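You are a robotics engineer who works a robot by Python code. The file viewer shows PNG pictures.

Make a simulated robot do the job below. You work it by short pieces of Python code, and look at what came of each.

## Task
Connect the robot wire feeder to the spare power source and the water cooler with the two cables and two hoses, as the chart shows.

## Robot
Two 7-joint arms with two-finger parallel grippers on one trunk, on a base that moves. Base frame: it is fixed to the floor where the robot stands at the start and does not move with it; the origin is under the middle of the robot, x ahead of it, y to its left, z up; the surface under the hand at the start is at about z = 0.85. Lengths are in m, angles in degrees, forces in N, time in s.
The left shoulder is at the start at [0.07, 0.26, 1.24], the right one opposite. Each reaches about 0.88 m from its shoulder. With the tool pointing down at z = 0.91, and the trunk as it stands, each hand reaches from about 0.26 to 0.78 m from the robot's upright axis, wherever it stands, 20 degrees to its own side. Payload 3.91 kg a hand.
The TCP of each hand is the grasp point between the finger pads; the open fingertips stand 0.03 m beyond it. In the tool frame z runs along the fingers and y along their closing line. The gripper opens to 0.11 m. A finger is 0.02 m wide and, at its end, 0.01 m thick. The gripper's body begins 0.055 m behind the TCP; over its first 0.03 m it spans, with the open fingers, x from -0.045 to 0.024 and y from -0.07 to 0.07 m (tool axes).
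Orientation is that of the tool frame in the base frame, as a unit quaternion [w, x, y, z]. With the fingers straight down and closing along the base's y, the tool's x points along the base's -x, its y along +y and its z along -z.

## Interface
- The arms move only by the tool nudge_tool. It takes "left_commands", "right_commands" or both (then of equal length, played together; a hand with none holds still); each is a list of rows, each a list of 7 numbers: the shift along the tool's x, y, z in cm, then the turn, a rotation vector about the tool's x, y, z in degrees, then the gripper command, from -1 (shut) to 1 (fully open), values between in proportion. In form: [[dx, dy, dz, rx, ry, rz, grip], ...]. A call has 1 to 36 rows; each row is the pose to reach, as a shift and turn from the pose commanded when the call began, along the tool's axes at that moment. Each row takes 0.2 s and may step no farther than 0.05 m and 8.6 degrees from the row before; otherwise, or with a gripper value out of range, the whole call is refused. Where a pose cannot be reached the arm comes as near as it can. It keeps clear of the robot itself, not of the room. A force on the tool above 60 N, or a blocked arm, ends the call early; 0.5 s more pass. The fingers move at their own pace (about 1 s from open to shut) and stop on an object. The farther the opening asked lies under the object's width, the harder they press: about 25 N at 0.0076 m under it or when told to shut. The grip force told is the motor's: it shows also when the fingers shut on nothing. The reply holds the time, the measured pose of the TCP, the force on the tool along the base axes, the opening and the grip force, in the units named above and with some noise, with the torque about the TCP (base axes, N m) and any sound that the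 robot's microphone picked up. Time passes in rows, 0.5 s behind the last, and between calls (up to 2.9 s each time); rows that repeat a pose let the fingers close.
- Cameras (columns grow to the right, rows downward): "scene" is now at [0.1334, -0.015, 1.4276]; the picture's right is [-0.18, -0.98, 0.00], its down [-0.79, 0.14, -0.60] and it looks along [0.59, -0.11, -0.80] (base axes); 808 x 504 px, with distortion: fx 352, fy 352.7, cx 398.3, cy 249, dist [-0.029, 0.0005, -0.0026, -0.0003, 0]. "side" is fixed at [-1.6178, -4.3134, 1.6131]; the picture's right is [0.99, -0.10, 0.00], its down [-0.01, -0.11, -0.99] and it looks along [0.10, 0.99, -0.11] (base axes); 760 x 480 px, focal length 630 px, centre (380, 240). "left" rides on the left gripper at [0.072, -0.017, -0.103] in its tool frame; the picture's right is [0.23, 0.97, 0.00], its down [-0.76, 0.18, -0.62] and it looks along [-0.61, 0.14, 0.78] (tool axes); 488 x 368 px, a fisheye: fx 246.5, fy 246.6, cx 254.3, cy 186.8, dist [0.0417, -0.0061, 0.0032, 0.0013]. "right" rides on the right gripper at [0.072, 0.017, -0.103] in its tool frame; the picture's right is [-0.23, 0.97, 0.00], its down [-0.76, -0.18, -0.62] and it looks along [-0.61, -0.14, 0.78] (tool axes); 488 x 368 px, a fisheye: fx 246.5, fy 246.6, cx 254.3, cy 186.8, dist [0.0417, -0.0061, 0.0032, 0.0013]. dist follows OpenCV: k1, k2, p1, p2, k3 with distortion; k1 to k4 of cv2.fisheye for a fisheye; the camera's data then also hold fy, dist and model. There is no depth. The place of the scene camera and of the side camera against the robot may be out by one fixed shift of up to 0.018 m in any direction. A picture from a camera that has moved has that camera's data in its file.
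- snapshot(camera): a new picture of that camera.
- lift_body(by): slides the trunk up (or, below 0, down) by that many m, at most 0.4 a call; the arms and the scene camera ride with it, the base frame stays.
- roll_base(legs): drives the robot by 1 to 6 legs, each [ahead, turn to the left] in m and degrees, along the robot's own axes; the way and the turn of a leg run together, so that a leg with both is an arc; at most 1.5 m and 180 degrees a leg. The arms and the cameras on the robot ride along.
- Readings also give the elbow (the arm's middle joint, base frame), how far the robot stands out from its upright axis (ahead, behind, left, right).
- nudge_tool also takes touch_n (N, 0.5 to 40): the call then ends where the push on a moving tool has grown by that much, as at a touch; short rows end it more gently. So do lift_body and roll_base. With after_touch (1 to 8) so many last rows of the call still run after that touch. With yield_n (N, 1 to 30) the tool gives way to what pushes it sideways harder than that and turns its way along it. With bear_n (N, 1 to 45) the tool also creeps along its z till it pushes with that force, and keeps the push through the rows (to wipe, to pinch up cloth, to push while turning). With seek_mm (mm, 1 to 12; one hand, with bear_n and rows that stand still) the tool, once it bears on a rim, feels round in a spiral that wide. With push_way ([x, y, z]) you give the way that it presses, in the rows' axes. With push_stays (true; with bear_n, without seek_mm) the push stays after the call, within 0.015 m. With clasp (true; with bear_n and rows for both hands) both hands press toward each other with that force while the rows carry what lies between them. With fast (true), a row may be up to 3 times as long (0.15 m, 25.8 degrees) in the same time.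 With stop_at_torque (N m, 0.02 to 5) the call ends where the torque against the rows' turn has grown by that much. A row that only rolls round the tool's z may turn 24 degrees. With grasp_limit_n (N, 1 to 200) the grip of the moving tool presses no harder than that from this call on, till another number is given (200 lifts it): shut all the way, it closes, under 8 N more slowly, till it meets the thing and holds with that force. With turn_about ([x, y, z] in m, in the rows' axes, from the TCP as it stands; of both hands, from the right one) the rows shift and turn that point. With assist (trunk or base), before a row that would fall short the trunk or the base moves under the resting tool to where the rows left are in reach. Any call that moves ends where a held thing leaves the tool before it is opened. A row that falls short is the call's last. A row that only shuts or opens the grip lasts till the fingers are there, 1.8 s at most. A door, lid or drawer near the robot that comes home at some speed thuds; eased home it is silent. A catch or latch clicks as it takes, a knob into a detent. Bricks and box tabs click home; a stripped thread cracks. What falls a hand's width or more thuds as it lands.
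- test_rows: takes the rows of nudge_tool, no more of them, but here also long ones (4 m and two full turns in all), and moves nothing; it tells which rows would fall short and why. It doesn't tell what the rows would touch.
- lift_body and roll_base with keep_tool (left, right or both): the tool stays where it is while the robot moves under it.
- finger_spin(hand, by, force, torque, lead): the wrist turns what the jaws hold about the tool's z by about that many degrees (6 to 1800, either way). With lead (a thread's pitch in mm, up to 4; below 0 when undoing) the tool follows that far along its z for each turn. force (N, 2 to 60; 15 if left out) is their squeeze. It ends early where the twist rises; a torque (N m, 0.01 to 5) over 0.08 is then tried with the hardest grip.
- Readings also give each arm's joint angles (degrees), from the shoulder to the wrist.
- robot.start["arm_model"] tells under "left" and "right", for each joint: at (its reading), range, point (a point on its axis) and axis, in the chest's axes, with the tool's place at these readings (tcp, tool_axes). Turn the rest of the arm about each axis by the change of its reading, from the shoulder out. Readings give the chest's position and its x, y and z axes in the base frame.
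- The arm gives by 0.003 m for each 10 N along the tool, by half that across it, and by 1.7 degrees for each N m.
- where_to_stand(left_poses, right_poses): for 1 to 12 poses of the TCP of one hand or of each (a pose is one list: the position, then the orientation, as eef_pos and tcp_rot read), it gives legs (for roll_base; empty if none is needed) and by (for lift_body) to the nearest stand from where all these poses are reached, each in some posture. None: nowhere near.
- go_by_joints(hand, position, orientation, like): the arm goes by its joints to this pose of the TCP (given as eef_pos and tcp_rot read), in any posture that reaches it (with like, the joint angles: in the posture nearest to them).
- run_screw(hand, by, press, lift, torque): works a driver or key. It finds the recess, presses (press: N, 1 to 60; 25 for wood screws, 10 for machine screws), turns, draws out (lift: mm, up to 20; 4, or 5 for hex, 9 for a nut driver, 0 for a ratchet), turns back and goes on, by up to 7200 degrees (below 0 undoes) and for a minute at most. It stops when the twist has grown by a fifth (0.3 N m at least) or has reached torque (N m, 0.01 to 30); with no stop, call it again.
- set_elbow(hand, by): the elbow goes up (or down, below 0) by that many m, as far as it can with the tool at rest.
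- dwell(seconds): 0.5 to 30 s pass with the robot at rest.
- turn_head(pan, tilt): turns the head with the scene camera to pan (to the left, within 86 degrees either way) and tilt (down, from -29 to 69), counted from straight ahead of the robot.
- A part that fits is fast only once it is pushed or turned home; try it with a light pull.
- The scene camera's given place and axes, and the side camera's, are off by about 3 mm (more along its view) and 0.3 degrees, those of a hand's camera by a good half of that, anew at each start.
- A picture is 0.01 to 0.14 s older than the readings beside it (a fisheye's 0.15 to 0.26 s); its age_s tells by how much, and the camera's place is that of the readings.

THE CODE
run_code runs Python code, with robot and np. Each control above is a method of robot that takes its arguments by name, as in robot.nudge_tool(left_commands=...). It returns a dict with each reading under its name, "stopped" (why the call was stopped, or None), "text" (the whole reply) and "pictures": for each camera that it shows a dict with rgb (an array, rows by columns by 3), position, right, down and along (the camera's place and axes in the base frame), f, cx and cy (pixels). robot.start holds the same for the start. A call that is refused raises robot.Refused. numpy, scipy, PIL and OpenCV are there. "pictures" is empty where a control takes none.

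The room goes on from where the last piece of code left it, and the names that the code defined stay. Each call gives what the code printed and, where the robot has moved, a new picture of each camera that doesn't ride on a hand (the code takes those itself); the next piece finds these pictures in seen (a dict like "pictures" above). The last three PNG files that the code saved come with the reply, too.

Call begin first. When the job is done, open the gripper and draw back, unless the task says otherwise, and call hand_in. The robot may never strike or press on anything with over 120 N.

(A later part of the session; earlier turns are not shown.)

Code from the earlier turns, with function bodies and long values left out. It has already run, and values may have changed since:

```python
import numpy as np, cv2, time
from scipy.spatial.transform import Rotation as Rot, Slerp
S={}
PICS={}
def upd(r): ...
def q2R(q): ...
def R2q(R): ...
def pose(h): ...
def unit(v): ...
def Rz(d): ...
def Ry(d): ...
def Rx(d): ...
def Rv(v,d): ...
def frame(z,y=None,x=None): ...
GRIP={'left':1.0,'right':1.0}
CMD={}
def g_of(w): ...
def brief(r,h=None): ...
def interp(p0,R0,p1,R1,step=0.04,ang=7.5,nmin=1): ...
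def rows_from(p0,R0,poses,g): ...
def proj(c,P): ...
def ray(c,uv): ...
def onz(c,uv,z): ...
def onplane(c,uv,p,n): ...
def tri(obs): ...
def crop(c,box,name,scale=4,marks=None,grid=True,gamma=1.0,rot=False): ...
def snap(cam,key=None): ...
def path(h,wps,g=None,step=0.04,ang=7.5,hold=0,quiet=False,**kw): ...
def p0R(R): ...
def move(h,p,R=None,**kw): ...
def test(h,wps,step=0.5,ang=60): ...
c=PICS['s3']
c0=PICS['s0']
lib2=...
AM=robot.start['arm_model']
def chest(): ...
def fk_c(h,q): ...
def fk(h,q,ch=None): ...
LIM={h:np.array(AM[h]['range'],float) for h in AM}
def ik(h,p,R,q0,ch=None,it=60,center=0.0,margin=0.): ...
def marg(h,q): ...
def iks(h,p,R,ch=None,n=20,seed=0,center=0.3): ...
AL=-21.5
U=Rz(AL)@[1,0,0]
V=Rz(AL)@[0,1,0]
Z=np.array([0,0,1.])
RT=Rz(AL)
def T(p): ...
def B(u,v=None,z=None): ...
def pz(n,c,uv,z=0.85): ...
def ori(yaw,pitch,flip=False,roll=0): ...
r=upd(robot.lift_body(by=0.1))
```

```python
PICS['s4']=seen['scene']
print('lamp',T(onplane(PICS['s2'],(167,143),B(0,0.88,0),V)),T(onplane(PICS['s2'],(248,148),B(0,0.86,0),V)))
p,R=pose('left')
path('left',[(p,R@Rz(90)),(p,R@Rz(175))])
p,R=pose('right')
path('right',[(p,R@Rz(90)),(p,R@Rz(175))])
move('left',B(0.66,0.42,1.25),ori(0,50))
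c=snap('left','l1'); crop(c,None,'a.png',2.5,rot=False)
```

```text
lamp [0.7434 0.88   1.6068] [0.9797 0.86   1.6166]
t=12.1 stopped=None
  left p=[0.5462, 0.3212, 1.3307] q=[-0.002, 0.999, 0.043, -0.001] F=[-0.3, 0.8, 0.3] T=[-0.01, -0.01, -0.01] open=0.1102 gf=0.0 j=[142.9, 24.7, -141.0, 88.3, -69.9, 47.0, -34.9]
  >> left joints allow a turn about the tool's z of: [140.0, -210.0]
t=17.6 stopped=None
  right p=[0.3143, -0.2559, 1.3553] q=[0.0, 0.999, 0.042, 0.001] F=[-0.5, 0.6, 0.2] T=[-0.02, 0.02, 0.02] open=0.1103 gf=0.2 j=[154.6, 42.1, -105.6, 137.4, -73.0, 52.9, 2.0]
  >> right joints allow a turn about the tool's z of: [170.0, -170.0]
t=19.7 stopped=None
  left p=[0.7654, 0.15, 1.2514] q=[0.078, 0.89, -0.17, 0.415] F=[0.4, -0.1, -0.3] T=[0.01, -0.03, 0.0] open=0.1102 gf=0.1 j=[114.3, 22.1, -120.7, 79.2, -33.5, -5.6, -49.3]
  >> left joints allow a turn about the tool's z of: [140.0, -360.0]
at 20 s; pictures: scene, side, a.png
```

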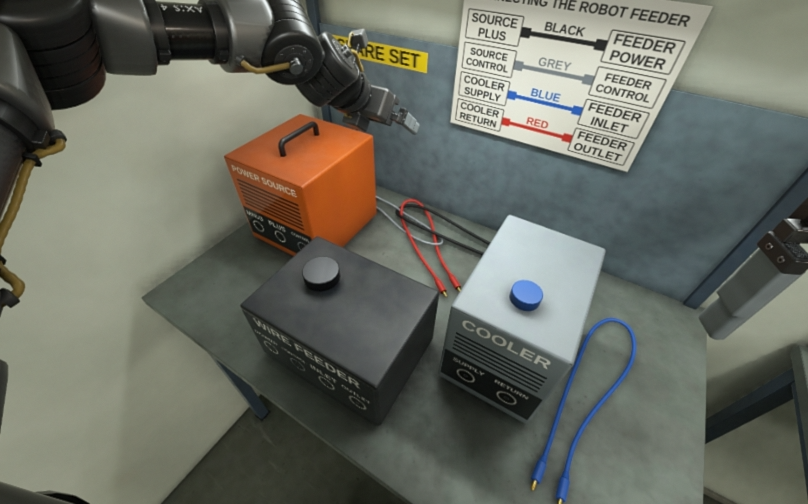

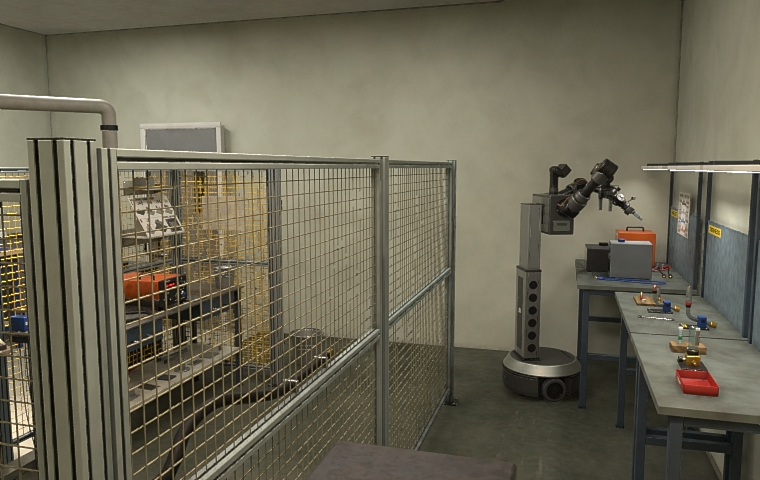

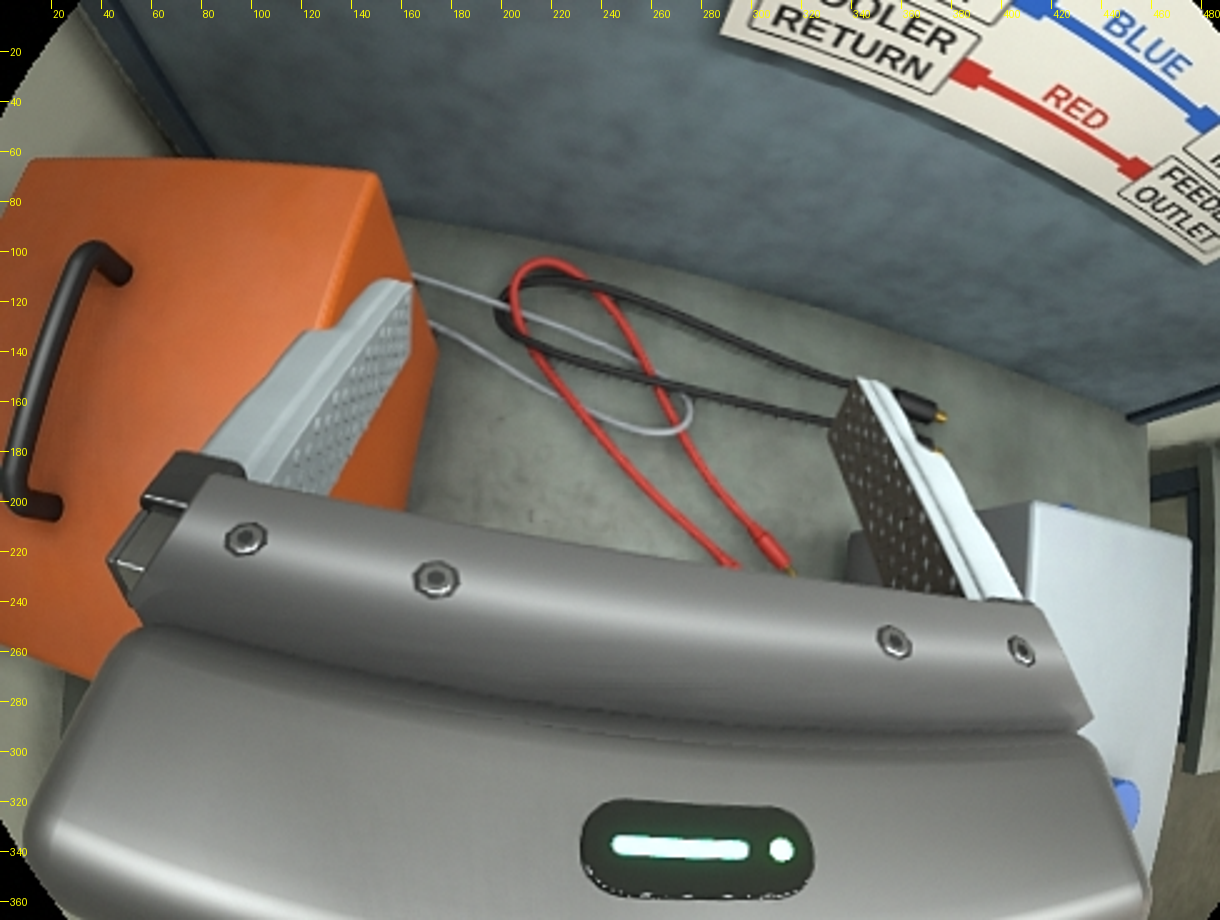

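```python
sd=seen['side']
print('fence post',T(onz(sd,(455,403),0)),T(onz(sd,(420,460),0)), onz(sd,(455,403),0))
move('left',B(0.74,0.42,1.10),ori(10,48))
c=snap('left','l2'); crop(c,None,'a.png',2.5,rot=False); crop(c,(130,40,330,200),'b.png',6)
```

```text
fence post [-0.5509 -0.4242  0.    ] [-0.6064 -1.3275  0.    ] [-0.668  -0.1928  0.    ]
t=21.3 stopped=None
  left p=[0.8411, 0.1216, 1.1] q=[0.04, 0.908, -0.093, 0.406] F=[-0.5, -1.1, 0.2] T=[0.01, 0.03, -0.02] open=0.1102 gf=0.0 j=[93.9, 4.9, -124.1, 45.2, -28.5, -4.1, -49.3]
  >> left joints allow a turn about the tool's z of: [140.0, -360.0]
at 21 s; pictures: scene, side, a.png, b.png
```

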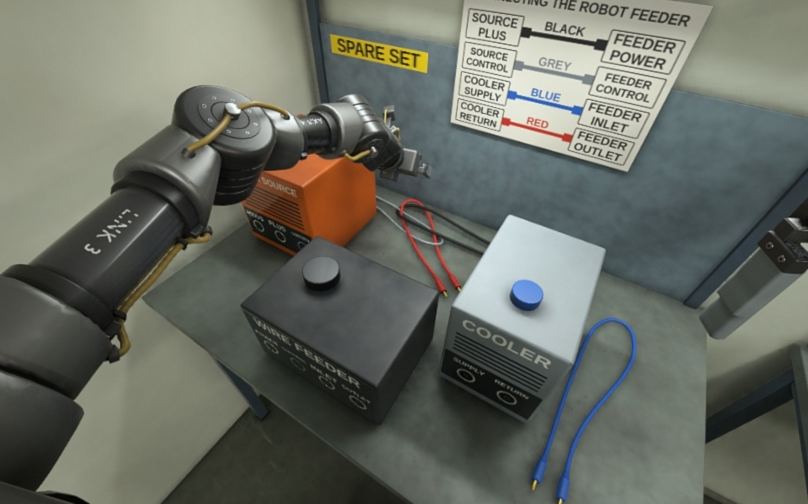

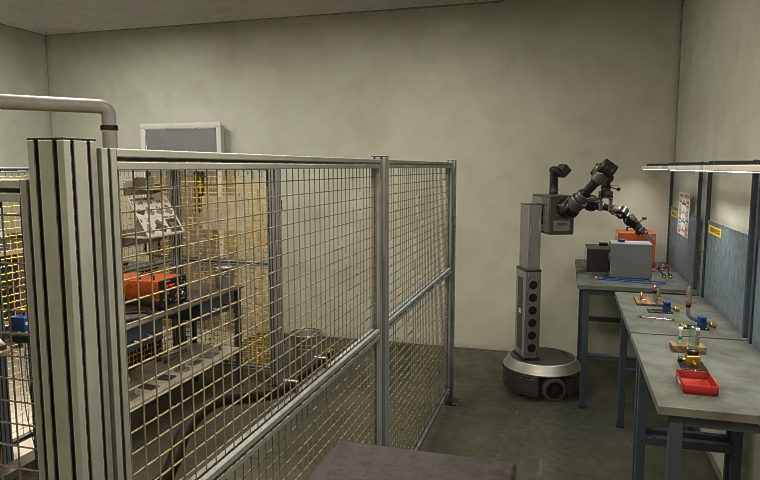

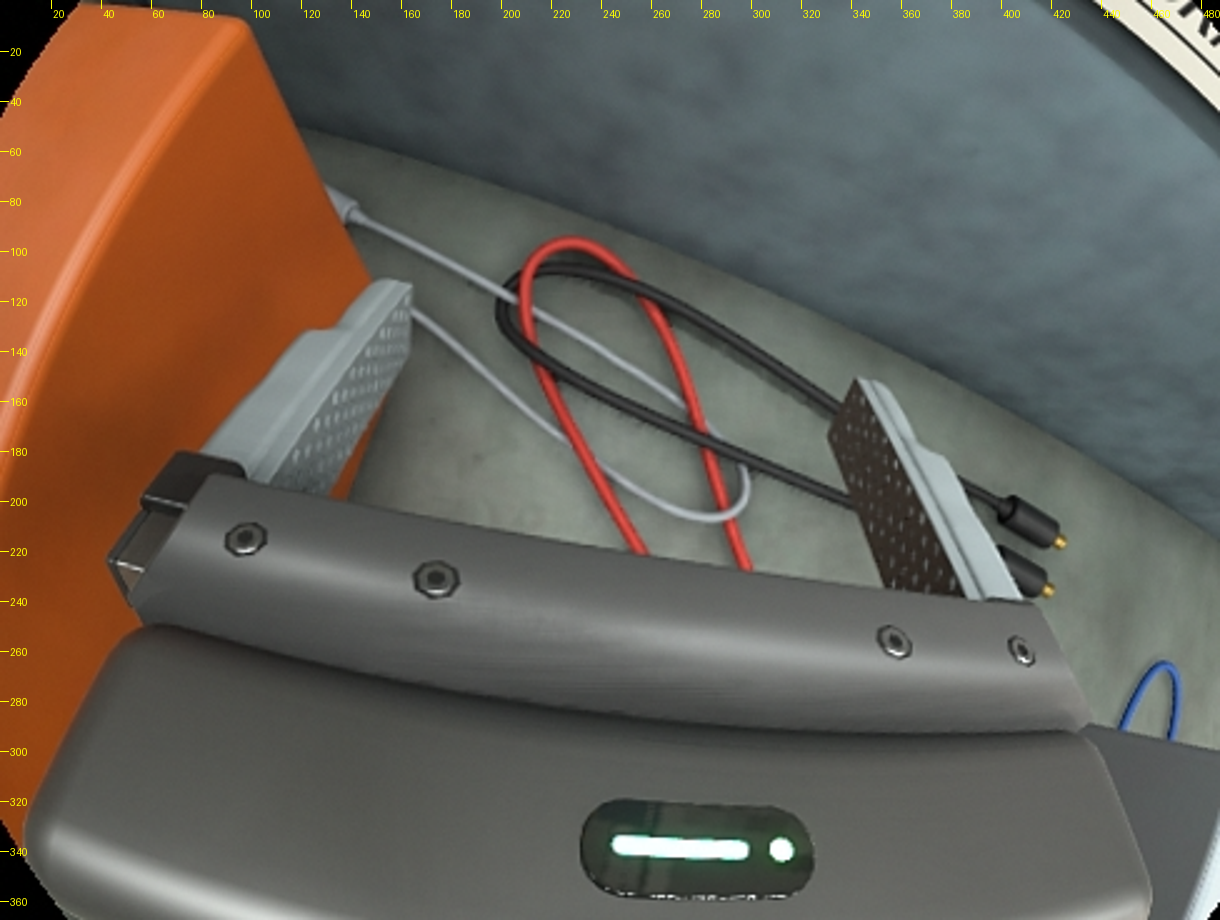

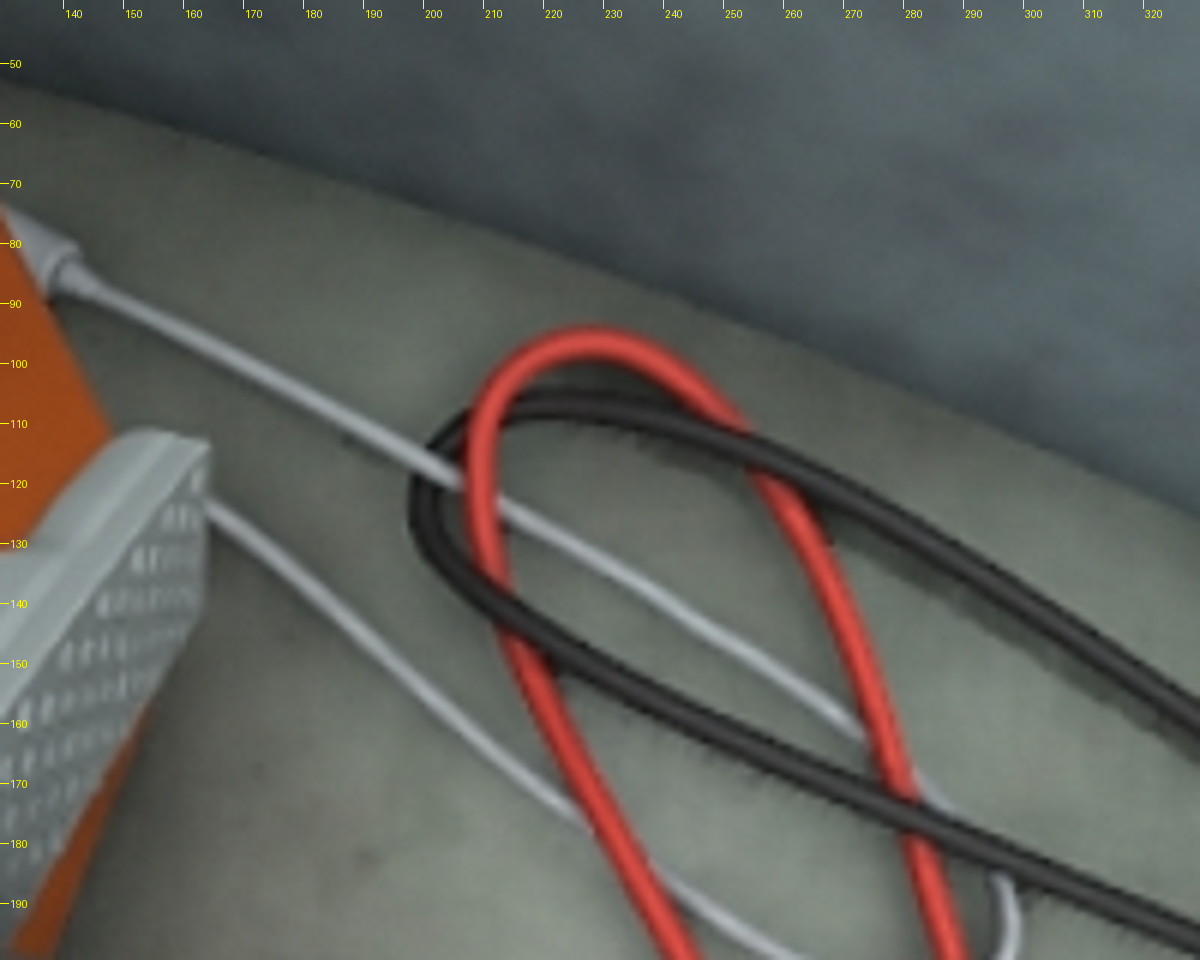

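```python
c=PICS['l2']
for n,uv in [('B1 tip',(426,218)),('B1 back',(401,203)),('B2 tip',(421,237)),('G1 back',(141,84)),('grey loop',(297,198)),('red loop',(228,97)),('black loop',(200,124))]: pz(n,c,uv,0.86)
path('left',[(B(0.68,0.42,1.25),ori(5,48)),([0.38,0.26,1.28],ori(21.5,30))])
def stand(u,v,hd,z): return (B(u,v,z),Rz(AL+hd))
def survey(h,items,ch,n=8):
    for nm,p,R in items:
        qs=iks(h,p,R,ch,n=n)
        qs=[q for q in qs if q[1]<100]
        print(h,nm,[(q.round(0).astype(int).tolist(),round(marg(h,q)),T(fk(h,q,ch)[2][3]).round(2).tolist()) for q in qs[:2]])
for st in [(-0.2,0.25,0,1.3),(-0.1,0.2,0,1.34)]:
    ch=stand(*st); print(st)
    survey('right',[('blue',B(0.39,-0.08,0.875),ori(180,40)),('blueflip',B(0.39,-0.08,0.875),ori(180,25,True)),('supply',B(0.41,0.115,0.92),ori(0,40)),('inlet',B(0.265,0.335,0.94),ori(0,40)),('supplyflip',B(0.41,0.115,0.92),ori(0,25,True)),('inletflip',B(0.265,0.335,0.94),ori(0,25,True))],ch)
    survey('left',[('plus',B(0.51,0.69,0.92),ori(0,40)),('power',B(0.265,0.47,0.94),ori(0,40)),('inlet',B(0.265,0.335,0.94),ori(0,40))],ch)
```

```text
B1 tip [0.843  0.0431 0.86  ]
B1 back [0.8497 0.1197 0.86  ]
B2 tip [0.8022 0.0478 0.86  ]
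G1 back [0.8811 0.6318 0.86  ]
grey loop [0.7885 0.3243 0.86  ]
red loop [0.9087 0.4829 0.86  ]
black loop [0.8466 0.5068 0.86  ]
off by [ 0.0571 -0.0151 -0.0027]
t=25.6 stopped=None
  left p=[0.4371, 0.2449, 1.2773] q=[0.008, 0.961, -0.02, 0.277] F=[0.7, 0.5, 0.1] T=[0.01, -0.02, 0.01] open=0.1102 gf=0.0 j=[160.2, 25.2, -146.1, 143.7, -39.7, -4.9, 6.9]
  >> left hand out of reach, approached as far as the arm can: row 15 (row 15: joint 3, 4 at its end (1 is at the shoulder); short by 0.021 m and 1.0 degrees) | left joints allow a turn about the tool's z of: [180.0, -160.0]
(-0.2, 0.25, 0, 1.3)
right blue []
right blueflip []
right supply [([34, 16, -38, 97, -48, -78, -92], 36, [0.1, -0.1, 1.01]), ([28, 13, -34, 99, -26, -80, -119], 35, [0.07, -0.08, 0.98])]
right inlet [([37, -3, -70, 100, -20, -103, -91], 12, [0.1, 0.04, 1.0]), ([34, -5, -63, 99, -36, -104, -82], 11, [0.09, 0.05, 1.0])]
right supplyflip []
right inletflip [([94, -20, -120, 91, -68, -20, -157], 3, [0.22, 0.15, 1.31])]
left plus [([68, 48, -86, 69, -33, -19, -81], 51, [0.13, 0.77, 1.2]), ([51, 44, -49, 67, -42, -30, -101], 42, [0.11, 0.75, 1.13])]
left power [([19, 36, -57, 130, 39, -89, -155], 14, [-0.01, 0.71, 1.0]), ([-1, 4, -3, 131, -28, -89, -147], 13, [-0.11, 0.53, 0.92])]
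left inlet [([31, 22, -66, 123, 0, -99, -112], 16, [0.07, 0.62, 0.99]), ([17, 10, -39, 122, -40, -100, -101], 15, [0.0, 0.56, 0.95])]
(-0.1, 0.2, 0, 1.34)
right blue []
right blueflip [([79, 21, -121, 64, -72, 23, -47], 12, [0.32, -0.17, 1.25]), ([81, -16, 125, 65, 67, 26, 40], 7, [0.33, 0.02, 1.26])]
right supply [([31, 21, -65, 109, -9, -86, -104], 29, [0.17, -0.17, 1.04]), ([32, 19, -58, 107, -39, -86, -81], 29, [0.18, -0.16, 1.04])]
right inlet [([47, -12, -110, 96, 36, -109, -105], 6, [0.23, 0.05, 1.08]), ([30, -11, -78, 96, -39, -109, -65], 6, [0.16, 0.04, 1.03])]
right supplyflip [([91, 3, -132, 102, -52, -32, -172], 0, [0.35, -0.05, 1.32])]
right inletflip []
left plus [([57, 62, -86, 84, -23, -22, -83], 60, [0.15, 0.78, 1.23]), ([31, 55, -40, 83, -37, -28, -101], 47, [0.11, 0.76, 1.16])]
left power [([-17, 22, -3, 139, -43, -76, -118], 5, [-0.11, 0.6, 1.0]), ([47, 54, -92, 139, -51, -83, -38], 5, [0.15, 0.75, 1.17])]
left inlet [([5, 20, -40, 134, -57, -100, -79], 10, [0.03, 0.57, 0.98]), ([-16, -23, -28, 134, 81, -54, 100], 0, [-0.1, 0.3, 1.0])]
at 26 s; pictures: scene, side
```

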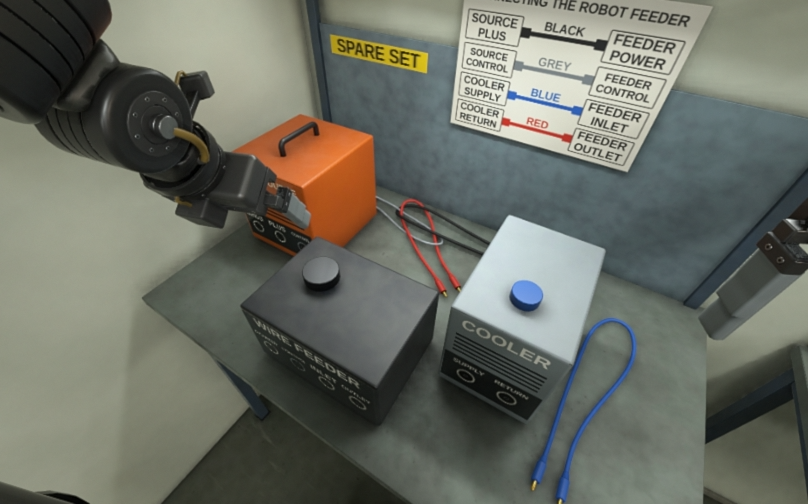

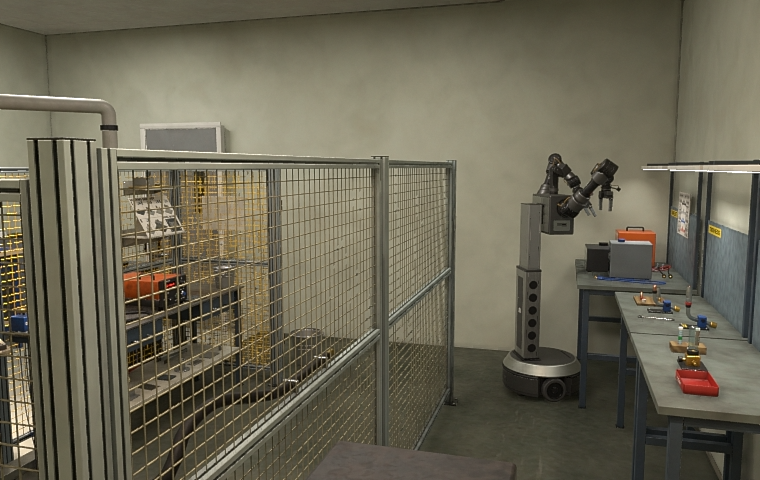

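```python
def simpath(h,wps,ch=None,q0=None,start=None,verbose=True):
    q=np.array(S[h+'_joint angles'] if q0 is None else q0,float)
    a,A=start or fk(h,q,ch)[:2]
    for p,R in wps:
        worst=(0,0); mm=999
        for pp,RR in interp(a,A,np.array(p,float),R,0.04,7.5):
            q,e,an=ik(h,pp,RR,q,ch,it=20,center=0.1); worst=max(worst,(e,an)); mm=min(mm,marg(h,q))
        a,A=np.array(p,float),R
        if verbose: print('  ',T(p).round(3),q.round(0),'minmarg',round(mm),'err',np.round(worst,3),'elbow',T(fk(h,q,ch)[2][3]).round(2))
    return q
ch=chest()
survey('right',[('blue',B(0.39,-0.08,0.875),ori(180,40)),('blue30',B(0.39,-0.08,0.875),ori(180,30)),('blueflip',B(0.39,-0.08,0.875),ori(180,25,True))],ch,n=15)
w=[(B(0.38,-0.12,1.15),ori(30,5)),(B(0.35,-0.08,0.97),ori(40,10))]
simpath('right',w); test('right',w)
```

```text
right blue [([81, -22, 134, 94, 70, 19, -137], 1, [0.44, 0.02, 1.26])]
right blue30 [([89, 23, -147, 106, -30, 15, -172], 0, [0.54, -0.21, 1.31]), ([87, -23, 143, 104, 55, 11, -145], 0, [0.44, 0.03, 1.3])]
right blueflip [([70, 36, -109, 107, -65, 1, 0], 19, [0.51, -0.29, 1.22]), ([90, -23, 147, 109, 48, 5, 33], 0, [0.44, 0.04, 1.31])]
   [ 0.38 -0.12  1.15] [ 140.   25. -147.  144.  -38.    7.    1.] minmarg 0 err [0.042 5.153] elbow [ 0.44 -0.26  1.59]
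   [ 0.35 -0.08  0.97] [  99.   10. -147.  144.  -44.  -44.    6.] minmarg 0 err [0.044 5.323] elbow [ 0.53 -0.12  1.37]
right hand would fall short: row 1, 2 (row 1: joint 1, 4 at its end (1 is at the shoulder); short by 0.153 m and 5.0 degrees; the last pose is in reach with the trunk moved by 0.05 m; with assist the robot looks for a place from which the rows are in reach)
at 26 s; pictures: scene, side
```

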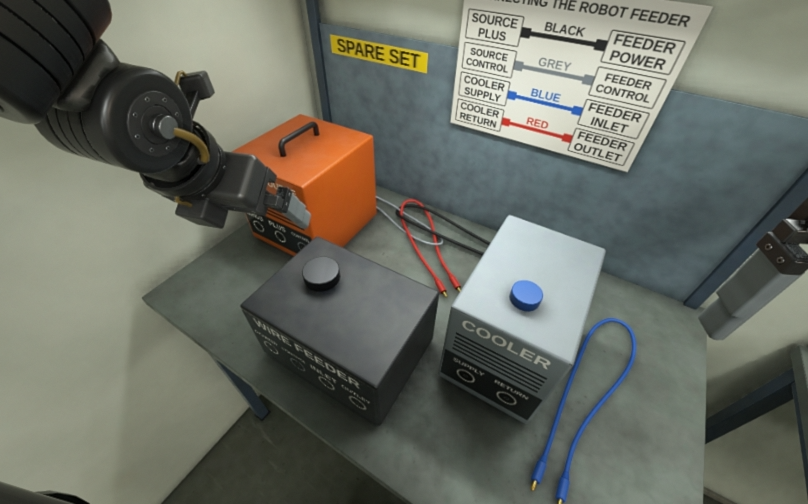

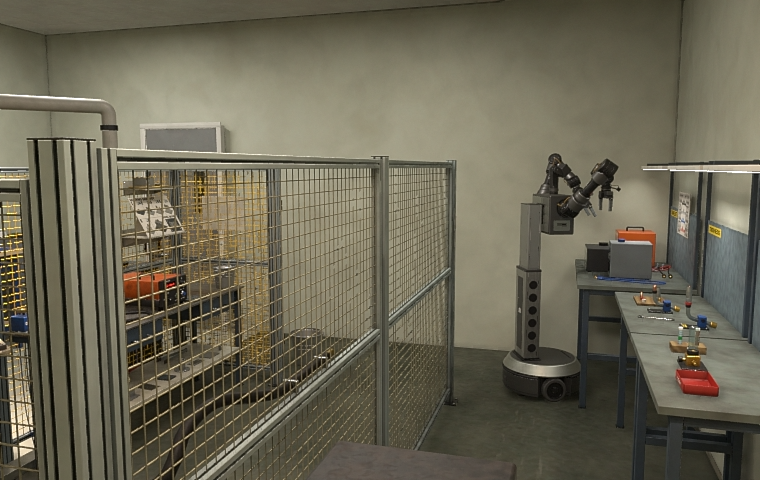

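```python
def where():
    x,y,h=S['robot x, y, heading']; t=T([x,y,0]); return np.array([t[0],t[1],h-AL])
def roll(legs,**kw):
    r=upd(robot.roll_base(legs=legs,**kw)); CMD.clear(); brief(r); print('stand',where(),'chest z',S['chest position'][2]); return r
def lift(by,**kw):
    r=upd(robot.lift_body(by=by,**kw)); CMD.clear(); brief(r); print('chest z',S['chest position'][2]); return r
roll([[0,-66.5],[-0.283,0],[0,45]])
upd(robot.turn_head(pan=5,tilt=35))
c=snap('scene','s5')
```

```text
t=32.9 stopped=None
  left p=[0.3959, 0.3147, 1.2769] q=[0.064, 0.937, -0.212, 0.271] F=[0.1, 0.8, 0.4] T=[0.01, 0.02, 0.01] open=0.1102 gf=0.0 j=[160.4, 24.9, -146.8, 143.8, -39.0, -5.2, 6.7]
  right p=[0.0848, -0.0979, 1.3555] q=[0.001, 0.987, -0.159, 0.001] F=[0.9, 0.4, -0.4] T=[0.0, 0.02, -0.02] open=0.1103 gf=0.1 j=[154.5, 42.2, -105.4, 137.4, -73.1, 52.9, 1.9]
stand [-0.1947  0.2035 -1.7   ] chest z 1.3411
at 34 s; pictures: scene, side
```

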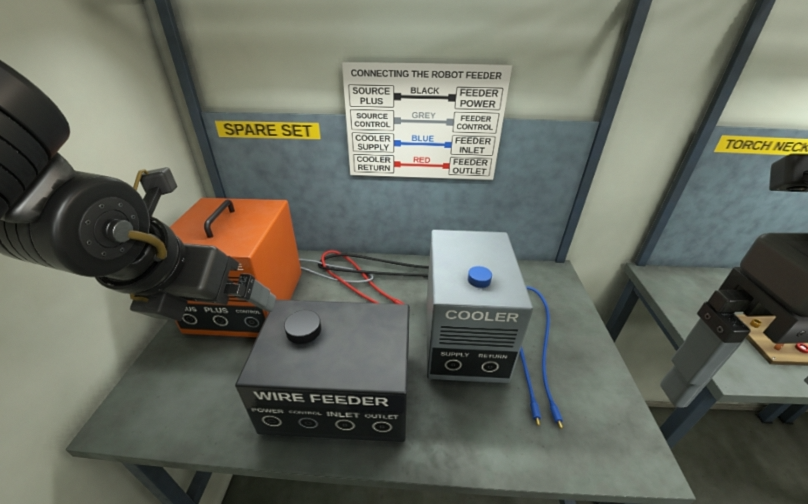

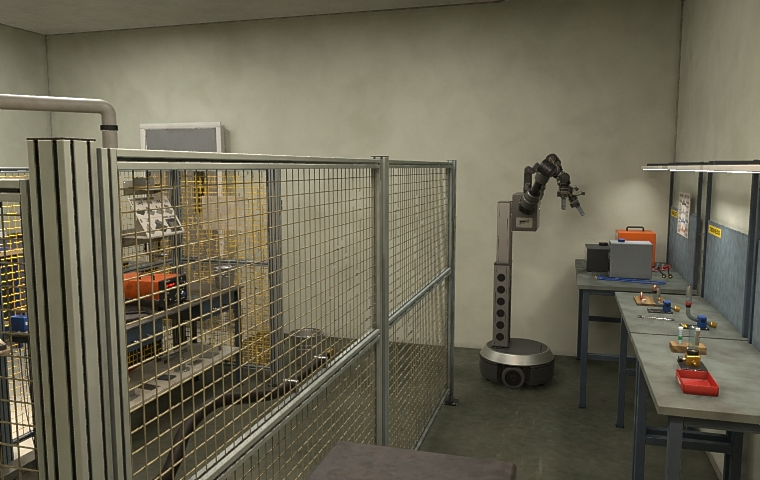

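```python
w=[(B(0.30,-0.1,1.25),ori(0,20)),(B(0.36,-0.08,0.95),ori(0,35))]
simpath('right',w); r=test('right',w)
if 'short' not in r['text']:
    path('right',w)
    c=snap('right','r1'); crop(c,None,'a.png',2.5)
```

```text
[ 0.3  -0.1   1.25] [ 132.   43. -115.  123.  -73.    8.  -14.] minmarg 8 err [0.    0.003] elbow [ 0.09 -0.3   1.53]
   [ 0.36 -0.08  0.95] [  73.   44. -100.  108.  -48.  -47.  -43.] minmarg 13 err [0.    0.003] elbow [ 0.14 -0.31  1.25]
every row is in reach
t=37.3 stopped=None
  right p=[0.3039, -0.2069, 0.9493] q=[0.056, 0.938, -0.177, 0.294] F=[0.6, -0.7, -0.3] T=[0.03, 0.01, 0.0] open=0.1103 gf=0.0 j=[86.7, 39.4, -122.9, 109.2, -37.5, -43.9, -35.1]
  >> right joints allow a turn about the tool's z of: [230.0, -140.0]
at 37 s; pictures: scene, side, a.png
```

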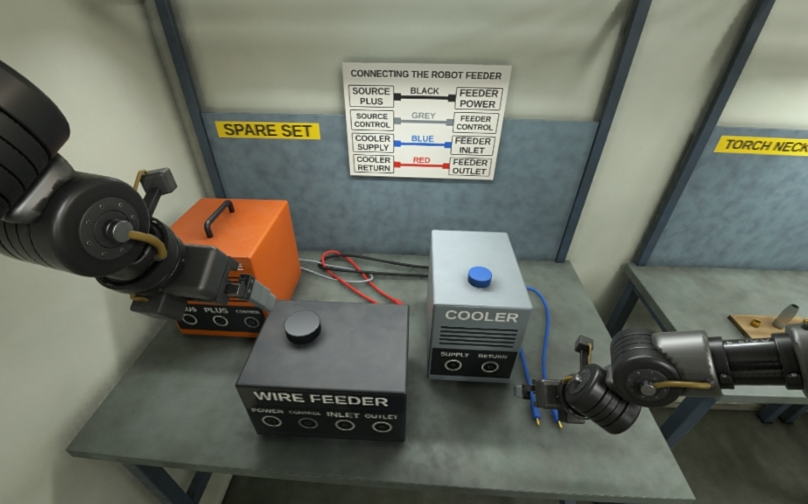

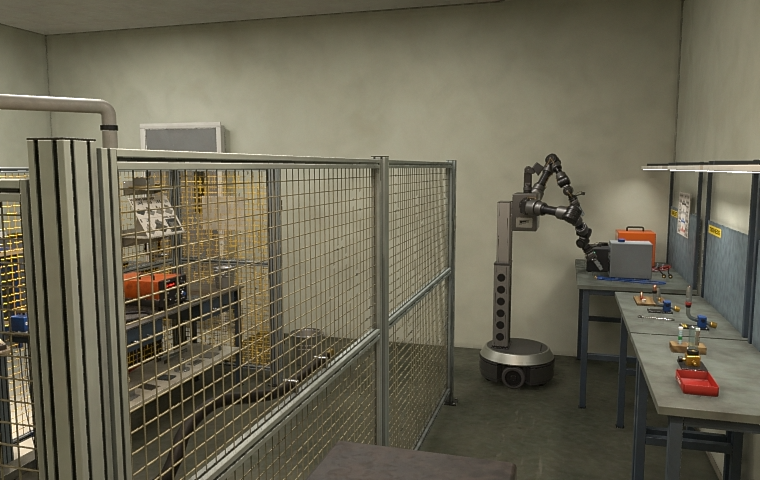

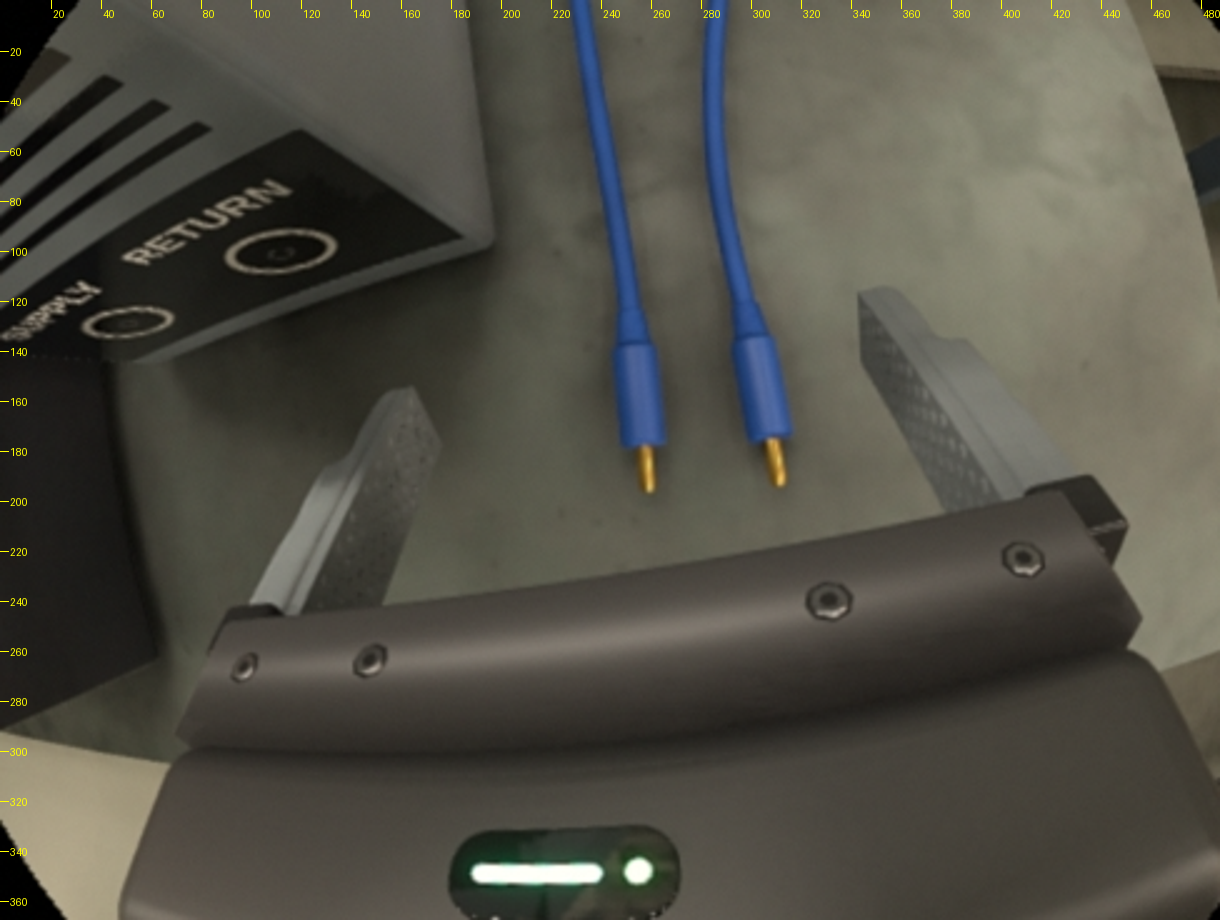

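```python
def go(h,w,**kw):
    p0,R0=CMD.get(h) or pose(h)
    poses=[];a,A=p0,R0
    for p,R in w:
        p=np.array(p,float); R=A if R is None else R
        poses+=interp(a,A,p,R,0.3,45); a,A=p,R
    t=robot.test_rows(**{h+'_commands':rows_from(p0,R0,poses,GRIP[h])})['text']
    if 'every row is in reach' not in t:
        print('NOT MOVED:',t); raise RuntimeError('unreachable')
    return path(h,w,**kw)
def still(h,key):
    upd(robot.dwell(seconds=0.5)); return snap(h,key)
views=[('r2',B(0.36,0.0,0.93),ori(15,65)),('r3',B(0.38,0.07,0.90),ori(0,70)),('r4',B(0.37,0.12,0.92),ori(-10,60))]
for k,p,R in views:
    go('right',[(p,R)],quiet=True); c=still('right',k); print(S['right_joint angles'],T(S['right_elbow']))
crop(PICS['r2'],None,'a.png',2); crop(PICS['r3'],(100,20,420,240),'b.png',4); crop(PICS['r4'],None,'c.png',2)
```

```text
[61.2, 37.5, -125.4, 104.9, 48.5, -48.1, -114.1] [ 0.1303 -0.2748  1.1715]
[49.0, 18.6, -117.6, 87.1, 70.2, -60.2, -129.4] [ 0.135  -0.1613  1.0884]
[52.6, 8.4, -116.6, 86.7, 78.1, -82.9, -136.1] [ 0.161  -0.0937  1.0986]
at 42 s; pictures: scene, side, a.png, b.png, c.png
```

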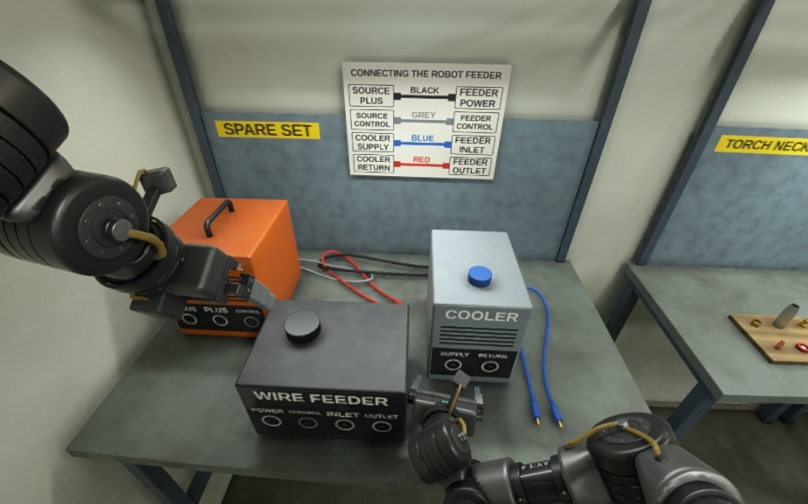

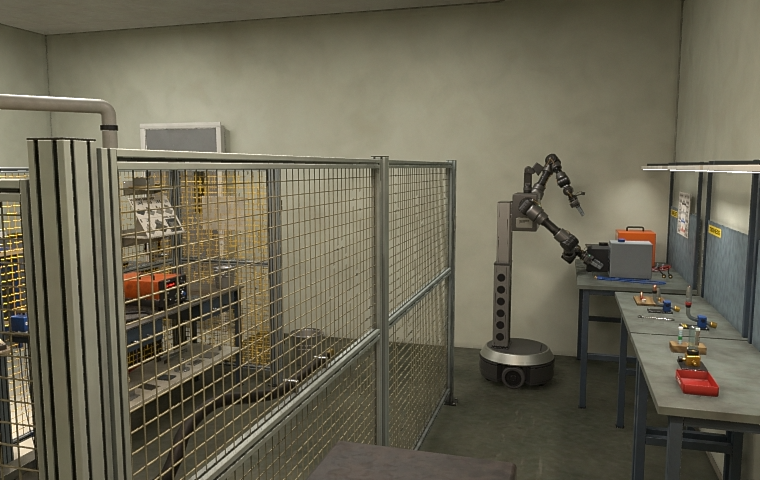

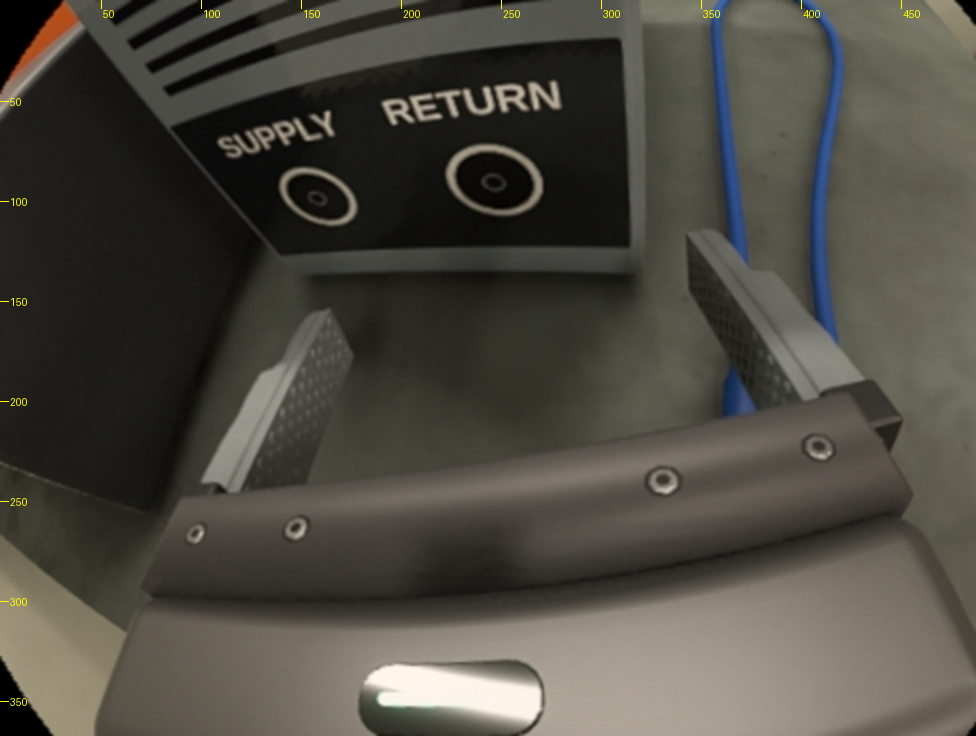

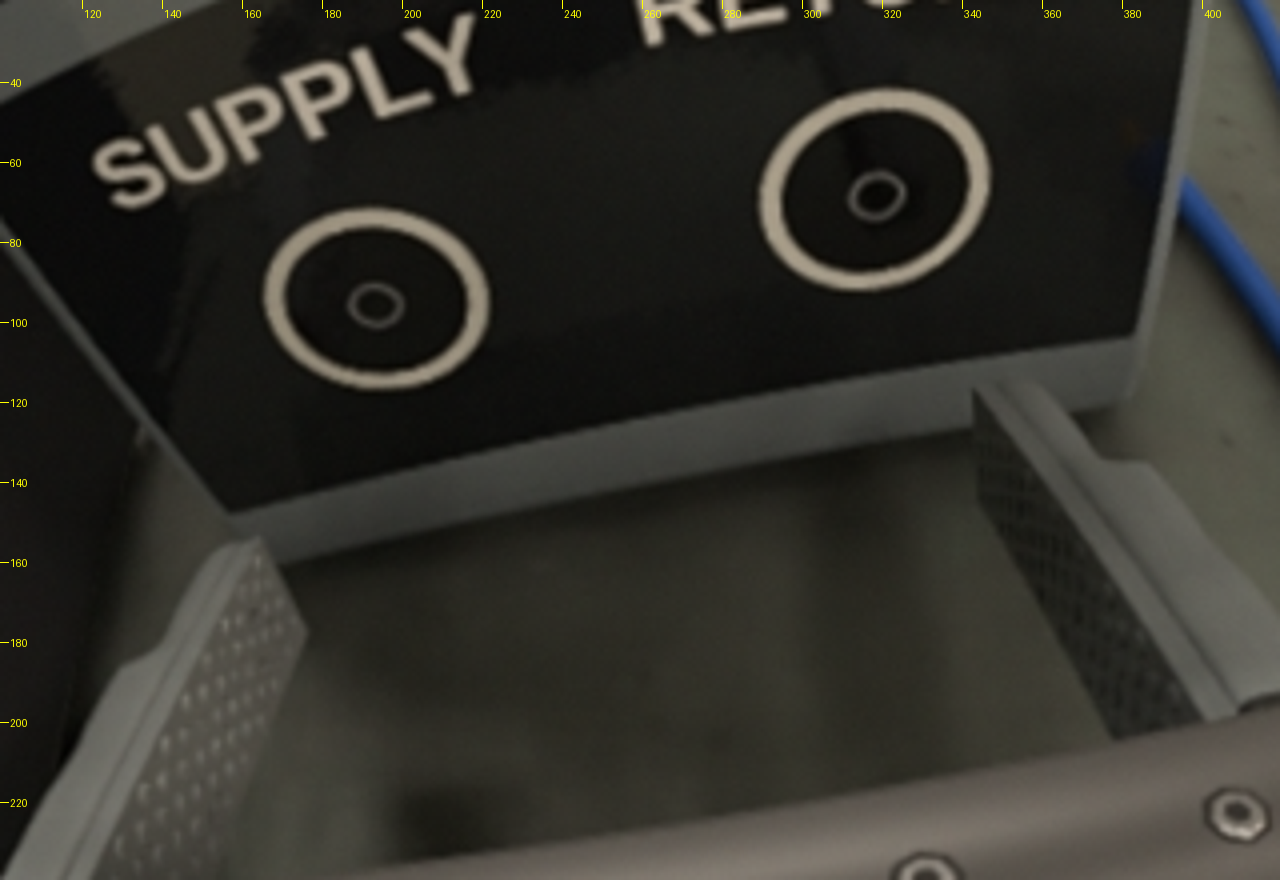

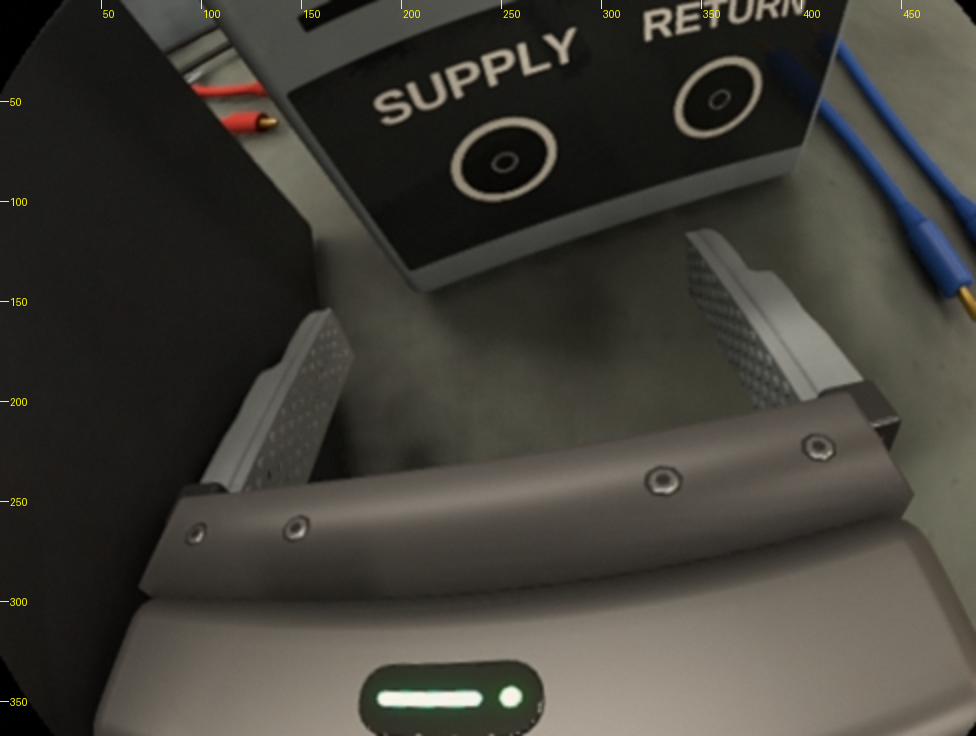

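```python
from scipy.optimize import least_squares
from scipy.ndimage import map_coordinates
def ring_pts(c,P,n,rad,width=0.005,N=48):
    """subpixel ridge points of the ring near prediction; returns pixel coords"""
    n=unit(n); a=unit(np.cross(Z,n)); b=np.cross(n,a)
    g=c['rgb'].astype(float).mean(2); out=[]
    rs=np.linspace(rad-width,rad+width,41)
    for t in np.linspace(0,2*np.pi,N,endpoint=False):
        d=np.cos(t)*a+np.sin(t)*b
        uv=proj(c,P+rs[:,None]*d)
        if (uv<2).any() or (uv[:,0]>g.shape[1]-3).any() or (uv[:,1]>g.shape[0]-3).any(): continue
        val=map_coordinates(g,[uv[:,1],uv[:,0]],order=1)
        k=val.argmax(); lo=max(val[:k+1].min(),val[k:].min())
        if val[k]-lo<22: continue
        th=(val[k]+lo)/2; i=k;j=k
        while i>0 and val[i-1]>th:i-=1
        while j<40 and val[j+1]>th:j+=1
        w=val[i:j+1]-th; out.append(proj(c,P+(rs[i:j+1]@w/w.sum())*d))
    return np.array(out)
def ring_center_px(c,uv0,n,P0,rad=0.016):
    P=onplane(c,uv0,P0,n)
    for it in range(3):
        pts=ring_pts(c,P,n,rad)
        if len(pts)<14: return None
        Q=np.array([onplane(c,p,P,n) for p in pts]); a=unit(np.cross(Z,n)); b=np.cross(unit(n),a)
        xy=np.stack([(Q-P)@a,(Q-P)@b],1)
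        f=least_squares(lambda x:(np.hypot(xy[:,0]-x[0],xy[:,1]-x[1])-x[2])*1000,[0,0,rad],loss='soft_l1',f_scale=0.3)
        P=P+f.x[0]*a+f.x[1]*b; rad=f.x[2]
    return proj(c,P),rad,np.sqrt(np.mean(f.fun**2)),len(pts)
def sock_fit(obs,n=None):
    n=U if n is None else n
    P,e=tri([(PICS[k],uv) for k,uv in obs]); o2=[]
    for k,uv in obs:
        r=ring_center_px(PICS[k],uv,n,P)
        if r is None: print(k,'no ring'); continue
        o2.append((PICS[k],r[0])); print('   ',k,r[0].round(1),'rad %.4f rms %.2f n %d'%r[1:])
    P,e=tri(o2); print('  ->',T(P),e); return P,o2
SOCK={};OBS={}
SOCK['supply'],OBS['supply']=sock_fit([('r1',(51,128)),('r2',(158,98)),('r3',(193,95)),('r4',(251,80))])
SOCK['return'],OBS['return']=sock_fit([('r1',(112,100)),('r2',(246,90)),('r3',(318,68)),('r4',(359,49))])
print(tri([(PICS['s3'],(474,349)),(PICS['s5'],(453,365)),(PICS['s0'],(389,275))])[0]@RT)
# clearance model
BOX={'feeder':([0.303,0.215,0.85],[0.525,0.522,1.012]),'knob':([0.39,0.39,1.0],[0.46,0.46,1.04]),'cooler':([0.448,-0.022,0.85],[0.725,0.168,1.085]),'cap':([0.51,0.04,1.08],[0.57,0.105,1.11]),
     'source':([0.545,0.563,0.85],[0.817,0.817,1.11]),'handle':([0.60,0.675,1.1],[0.76,0.705,1.16]),'table':([0.225,-0.32,0.80],[0.94,0.88,0.85]),'back':([0.925,-1,0.8],[1.1,1,1.7]),'wall':([-2,0.905,0],[2,1.2,2.5]),'lamp':([0.72,-1,1.58],[1.0,0.9,1.64])}
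def boxpts(lo,hi,n=3):
    g=np.stack(np.meshgrid(*[np.linspace(lo[i],hi[i],n) for i in range(3)]),-1).reshape(-1,3); return g
def hand_pts(h,w):
    s=-1 if h=='left' else 1
    parts={'finger':np.r_[boxpts([-.01,w/2,0.0],[.01,w/2+.01,.03]),boxpts([-.01,-w/2-.01,0.0],[.01,-w/2,.03]),boxpts([-.01,w/2,-.055],[.01,w/2+.016,0]),boxpts([-.01,-w/2-.016,-.055],[.01,-w/2,0])],
      'body':np.r_[boxpts([-.045,-.07,-.085],[.024,.07,-.055],4),boxpts([-.045,-.06,-.135],[.035,.06,-.085],4)],
      'cam':boxpts([.05,s*.017-.02,-.135],[.098,s*.017+.02,-.092])}
    return parts
def boxdist(P,lo,hi):
    d=np.maximum(np.array(lo)-P,P-np.array(hi)); return np.where((d>0).any(1),np.linalg.norm(np.maximum(d,0),axis=1),d.max(1))
def clear(h,p,R,w=None,pts=None):
    w=(GRIP[h]+1)*0.055 if w is None else w
    items=[(k,(v@R.T+p),0) for k,v in hand_pts(h,w).items()]
    items.append(('wrist',np.array([p-R[:,2]*z for z in(.15,.19)]),0.058))
    if pts is not None:
        items.append(('fore',np.linspace(pts[3],pts[5],8),0.058)); items.append(('upper',np.linspace(pts[1],pts[3],8),0.07))
    out=[]
    for k,P,r in items:
        P=P@RT
        for b,(lo,hi) in BOX.items(): out.append((round(float(boxdist(P,lo,hi).min()-r),3),k,b))
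    return sorted(out)
def check(h,wps,w=None,ch=None,q0=None,start=None,show=True):
    q=np.array(S[h+'_joint angles'] if q0 is None else q0,float)
    a,A=start or (CMD.get(h) or pose(h)); worst={}
    for p,R in wps:
        R=A if R is None else R
        for pp,RR in interp(a,A,np.array(p,float),R,0.03,7.5):
            q,e,an=ik(h,pp,RR,q,ch,it=10,center=0.1)
            for d,k,b in clear(h,pp,RR,w,fk(h,q,ch)[2])[:6]: worst[(k,b)]=min(worst.get((k,b),9),d)
        a,A=np.array(p,float),R
    o=sorted((d,k) for k,d in worst.items())
    if show: print('clearance',[(d,k[0]+'/'+k[1]) for d,k in o[:4]],'q',q.round(0))
    return o
p,R=pose('right'); print(clear('right',p,R,pts=fk('right',S['right_joint angles'])[2])[:5])
cs=seen['scene']
mk=np.r_[tuple(proj(cs,v@R.T+p) for v in hand_pts('right',0.11).values())]
p,R=pose('left'); mk2=np.r_[tuple(proj(cs,v@R.T+p) for v in hand_pts('left',0.11).values())]
crop(cs,(380,350,520,490),'a.png',6,marks=mk,gamma=0.7); crop(cs,(80,150,300,340),'b.png',5,marks=mk2,gamma=0.7)
```

```text
r1 [ 50.9 128.9] rad 0.0164 rms 0.26 n 48
    r2 [158.4  98.5] rad 0.0167 rms 0.11 n 48
    r3 [193.5  95.7] rad 0.0167 rms 0.05 n 48
    r4 [251.9  80.5] rad 0.0166 rms 0.06 n 48
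  -> [0.438  0.1026 0.9182] [1.5, 2.8, 1.2, 0.9]
    r1 [112.1 100.7] rad 0.0164 rms 0.17 n 48
    r2 [246.7  90.6] rad 0.0167 rms 0.09 n 48
    r3 [318.7  68.4] rad 0.0167 rms 0.05 n 48
    r4 [359.1  49.1] rad 0.0166 rms 0.05 n 48
  -> [0.4375 0.0225 0.9182] [1.8, 3.2, 1.0, 0.6]
[0.4488 0.1151 0.9079]
[(0.012, 'body', 'feeder'), (0.016, 'finger', 'feeder'), (0.036, 'wrist', 'feeder'), (0.037, 'finger', 'cooler'), (0.046, 'finger', 'table')]
at 42 s; pictures: a.png, b.png
```

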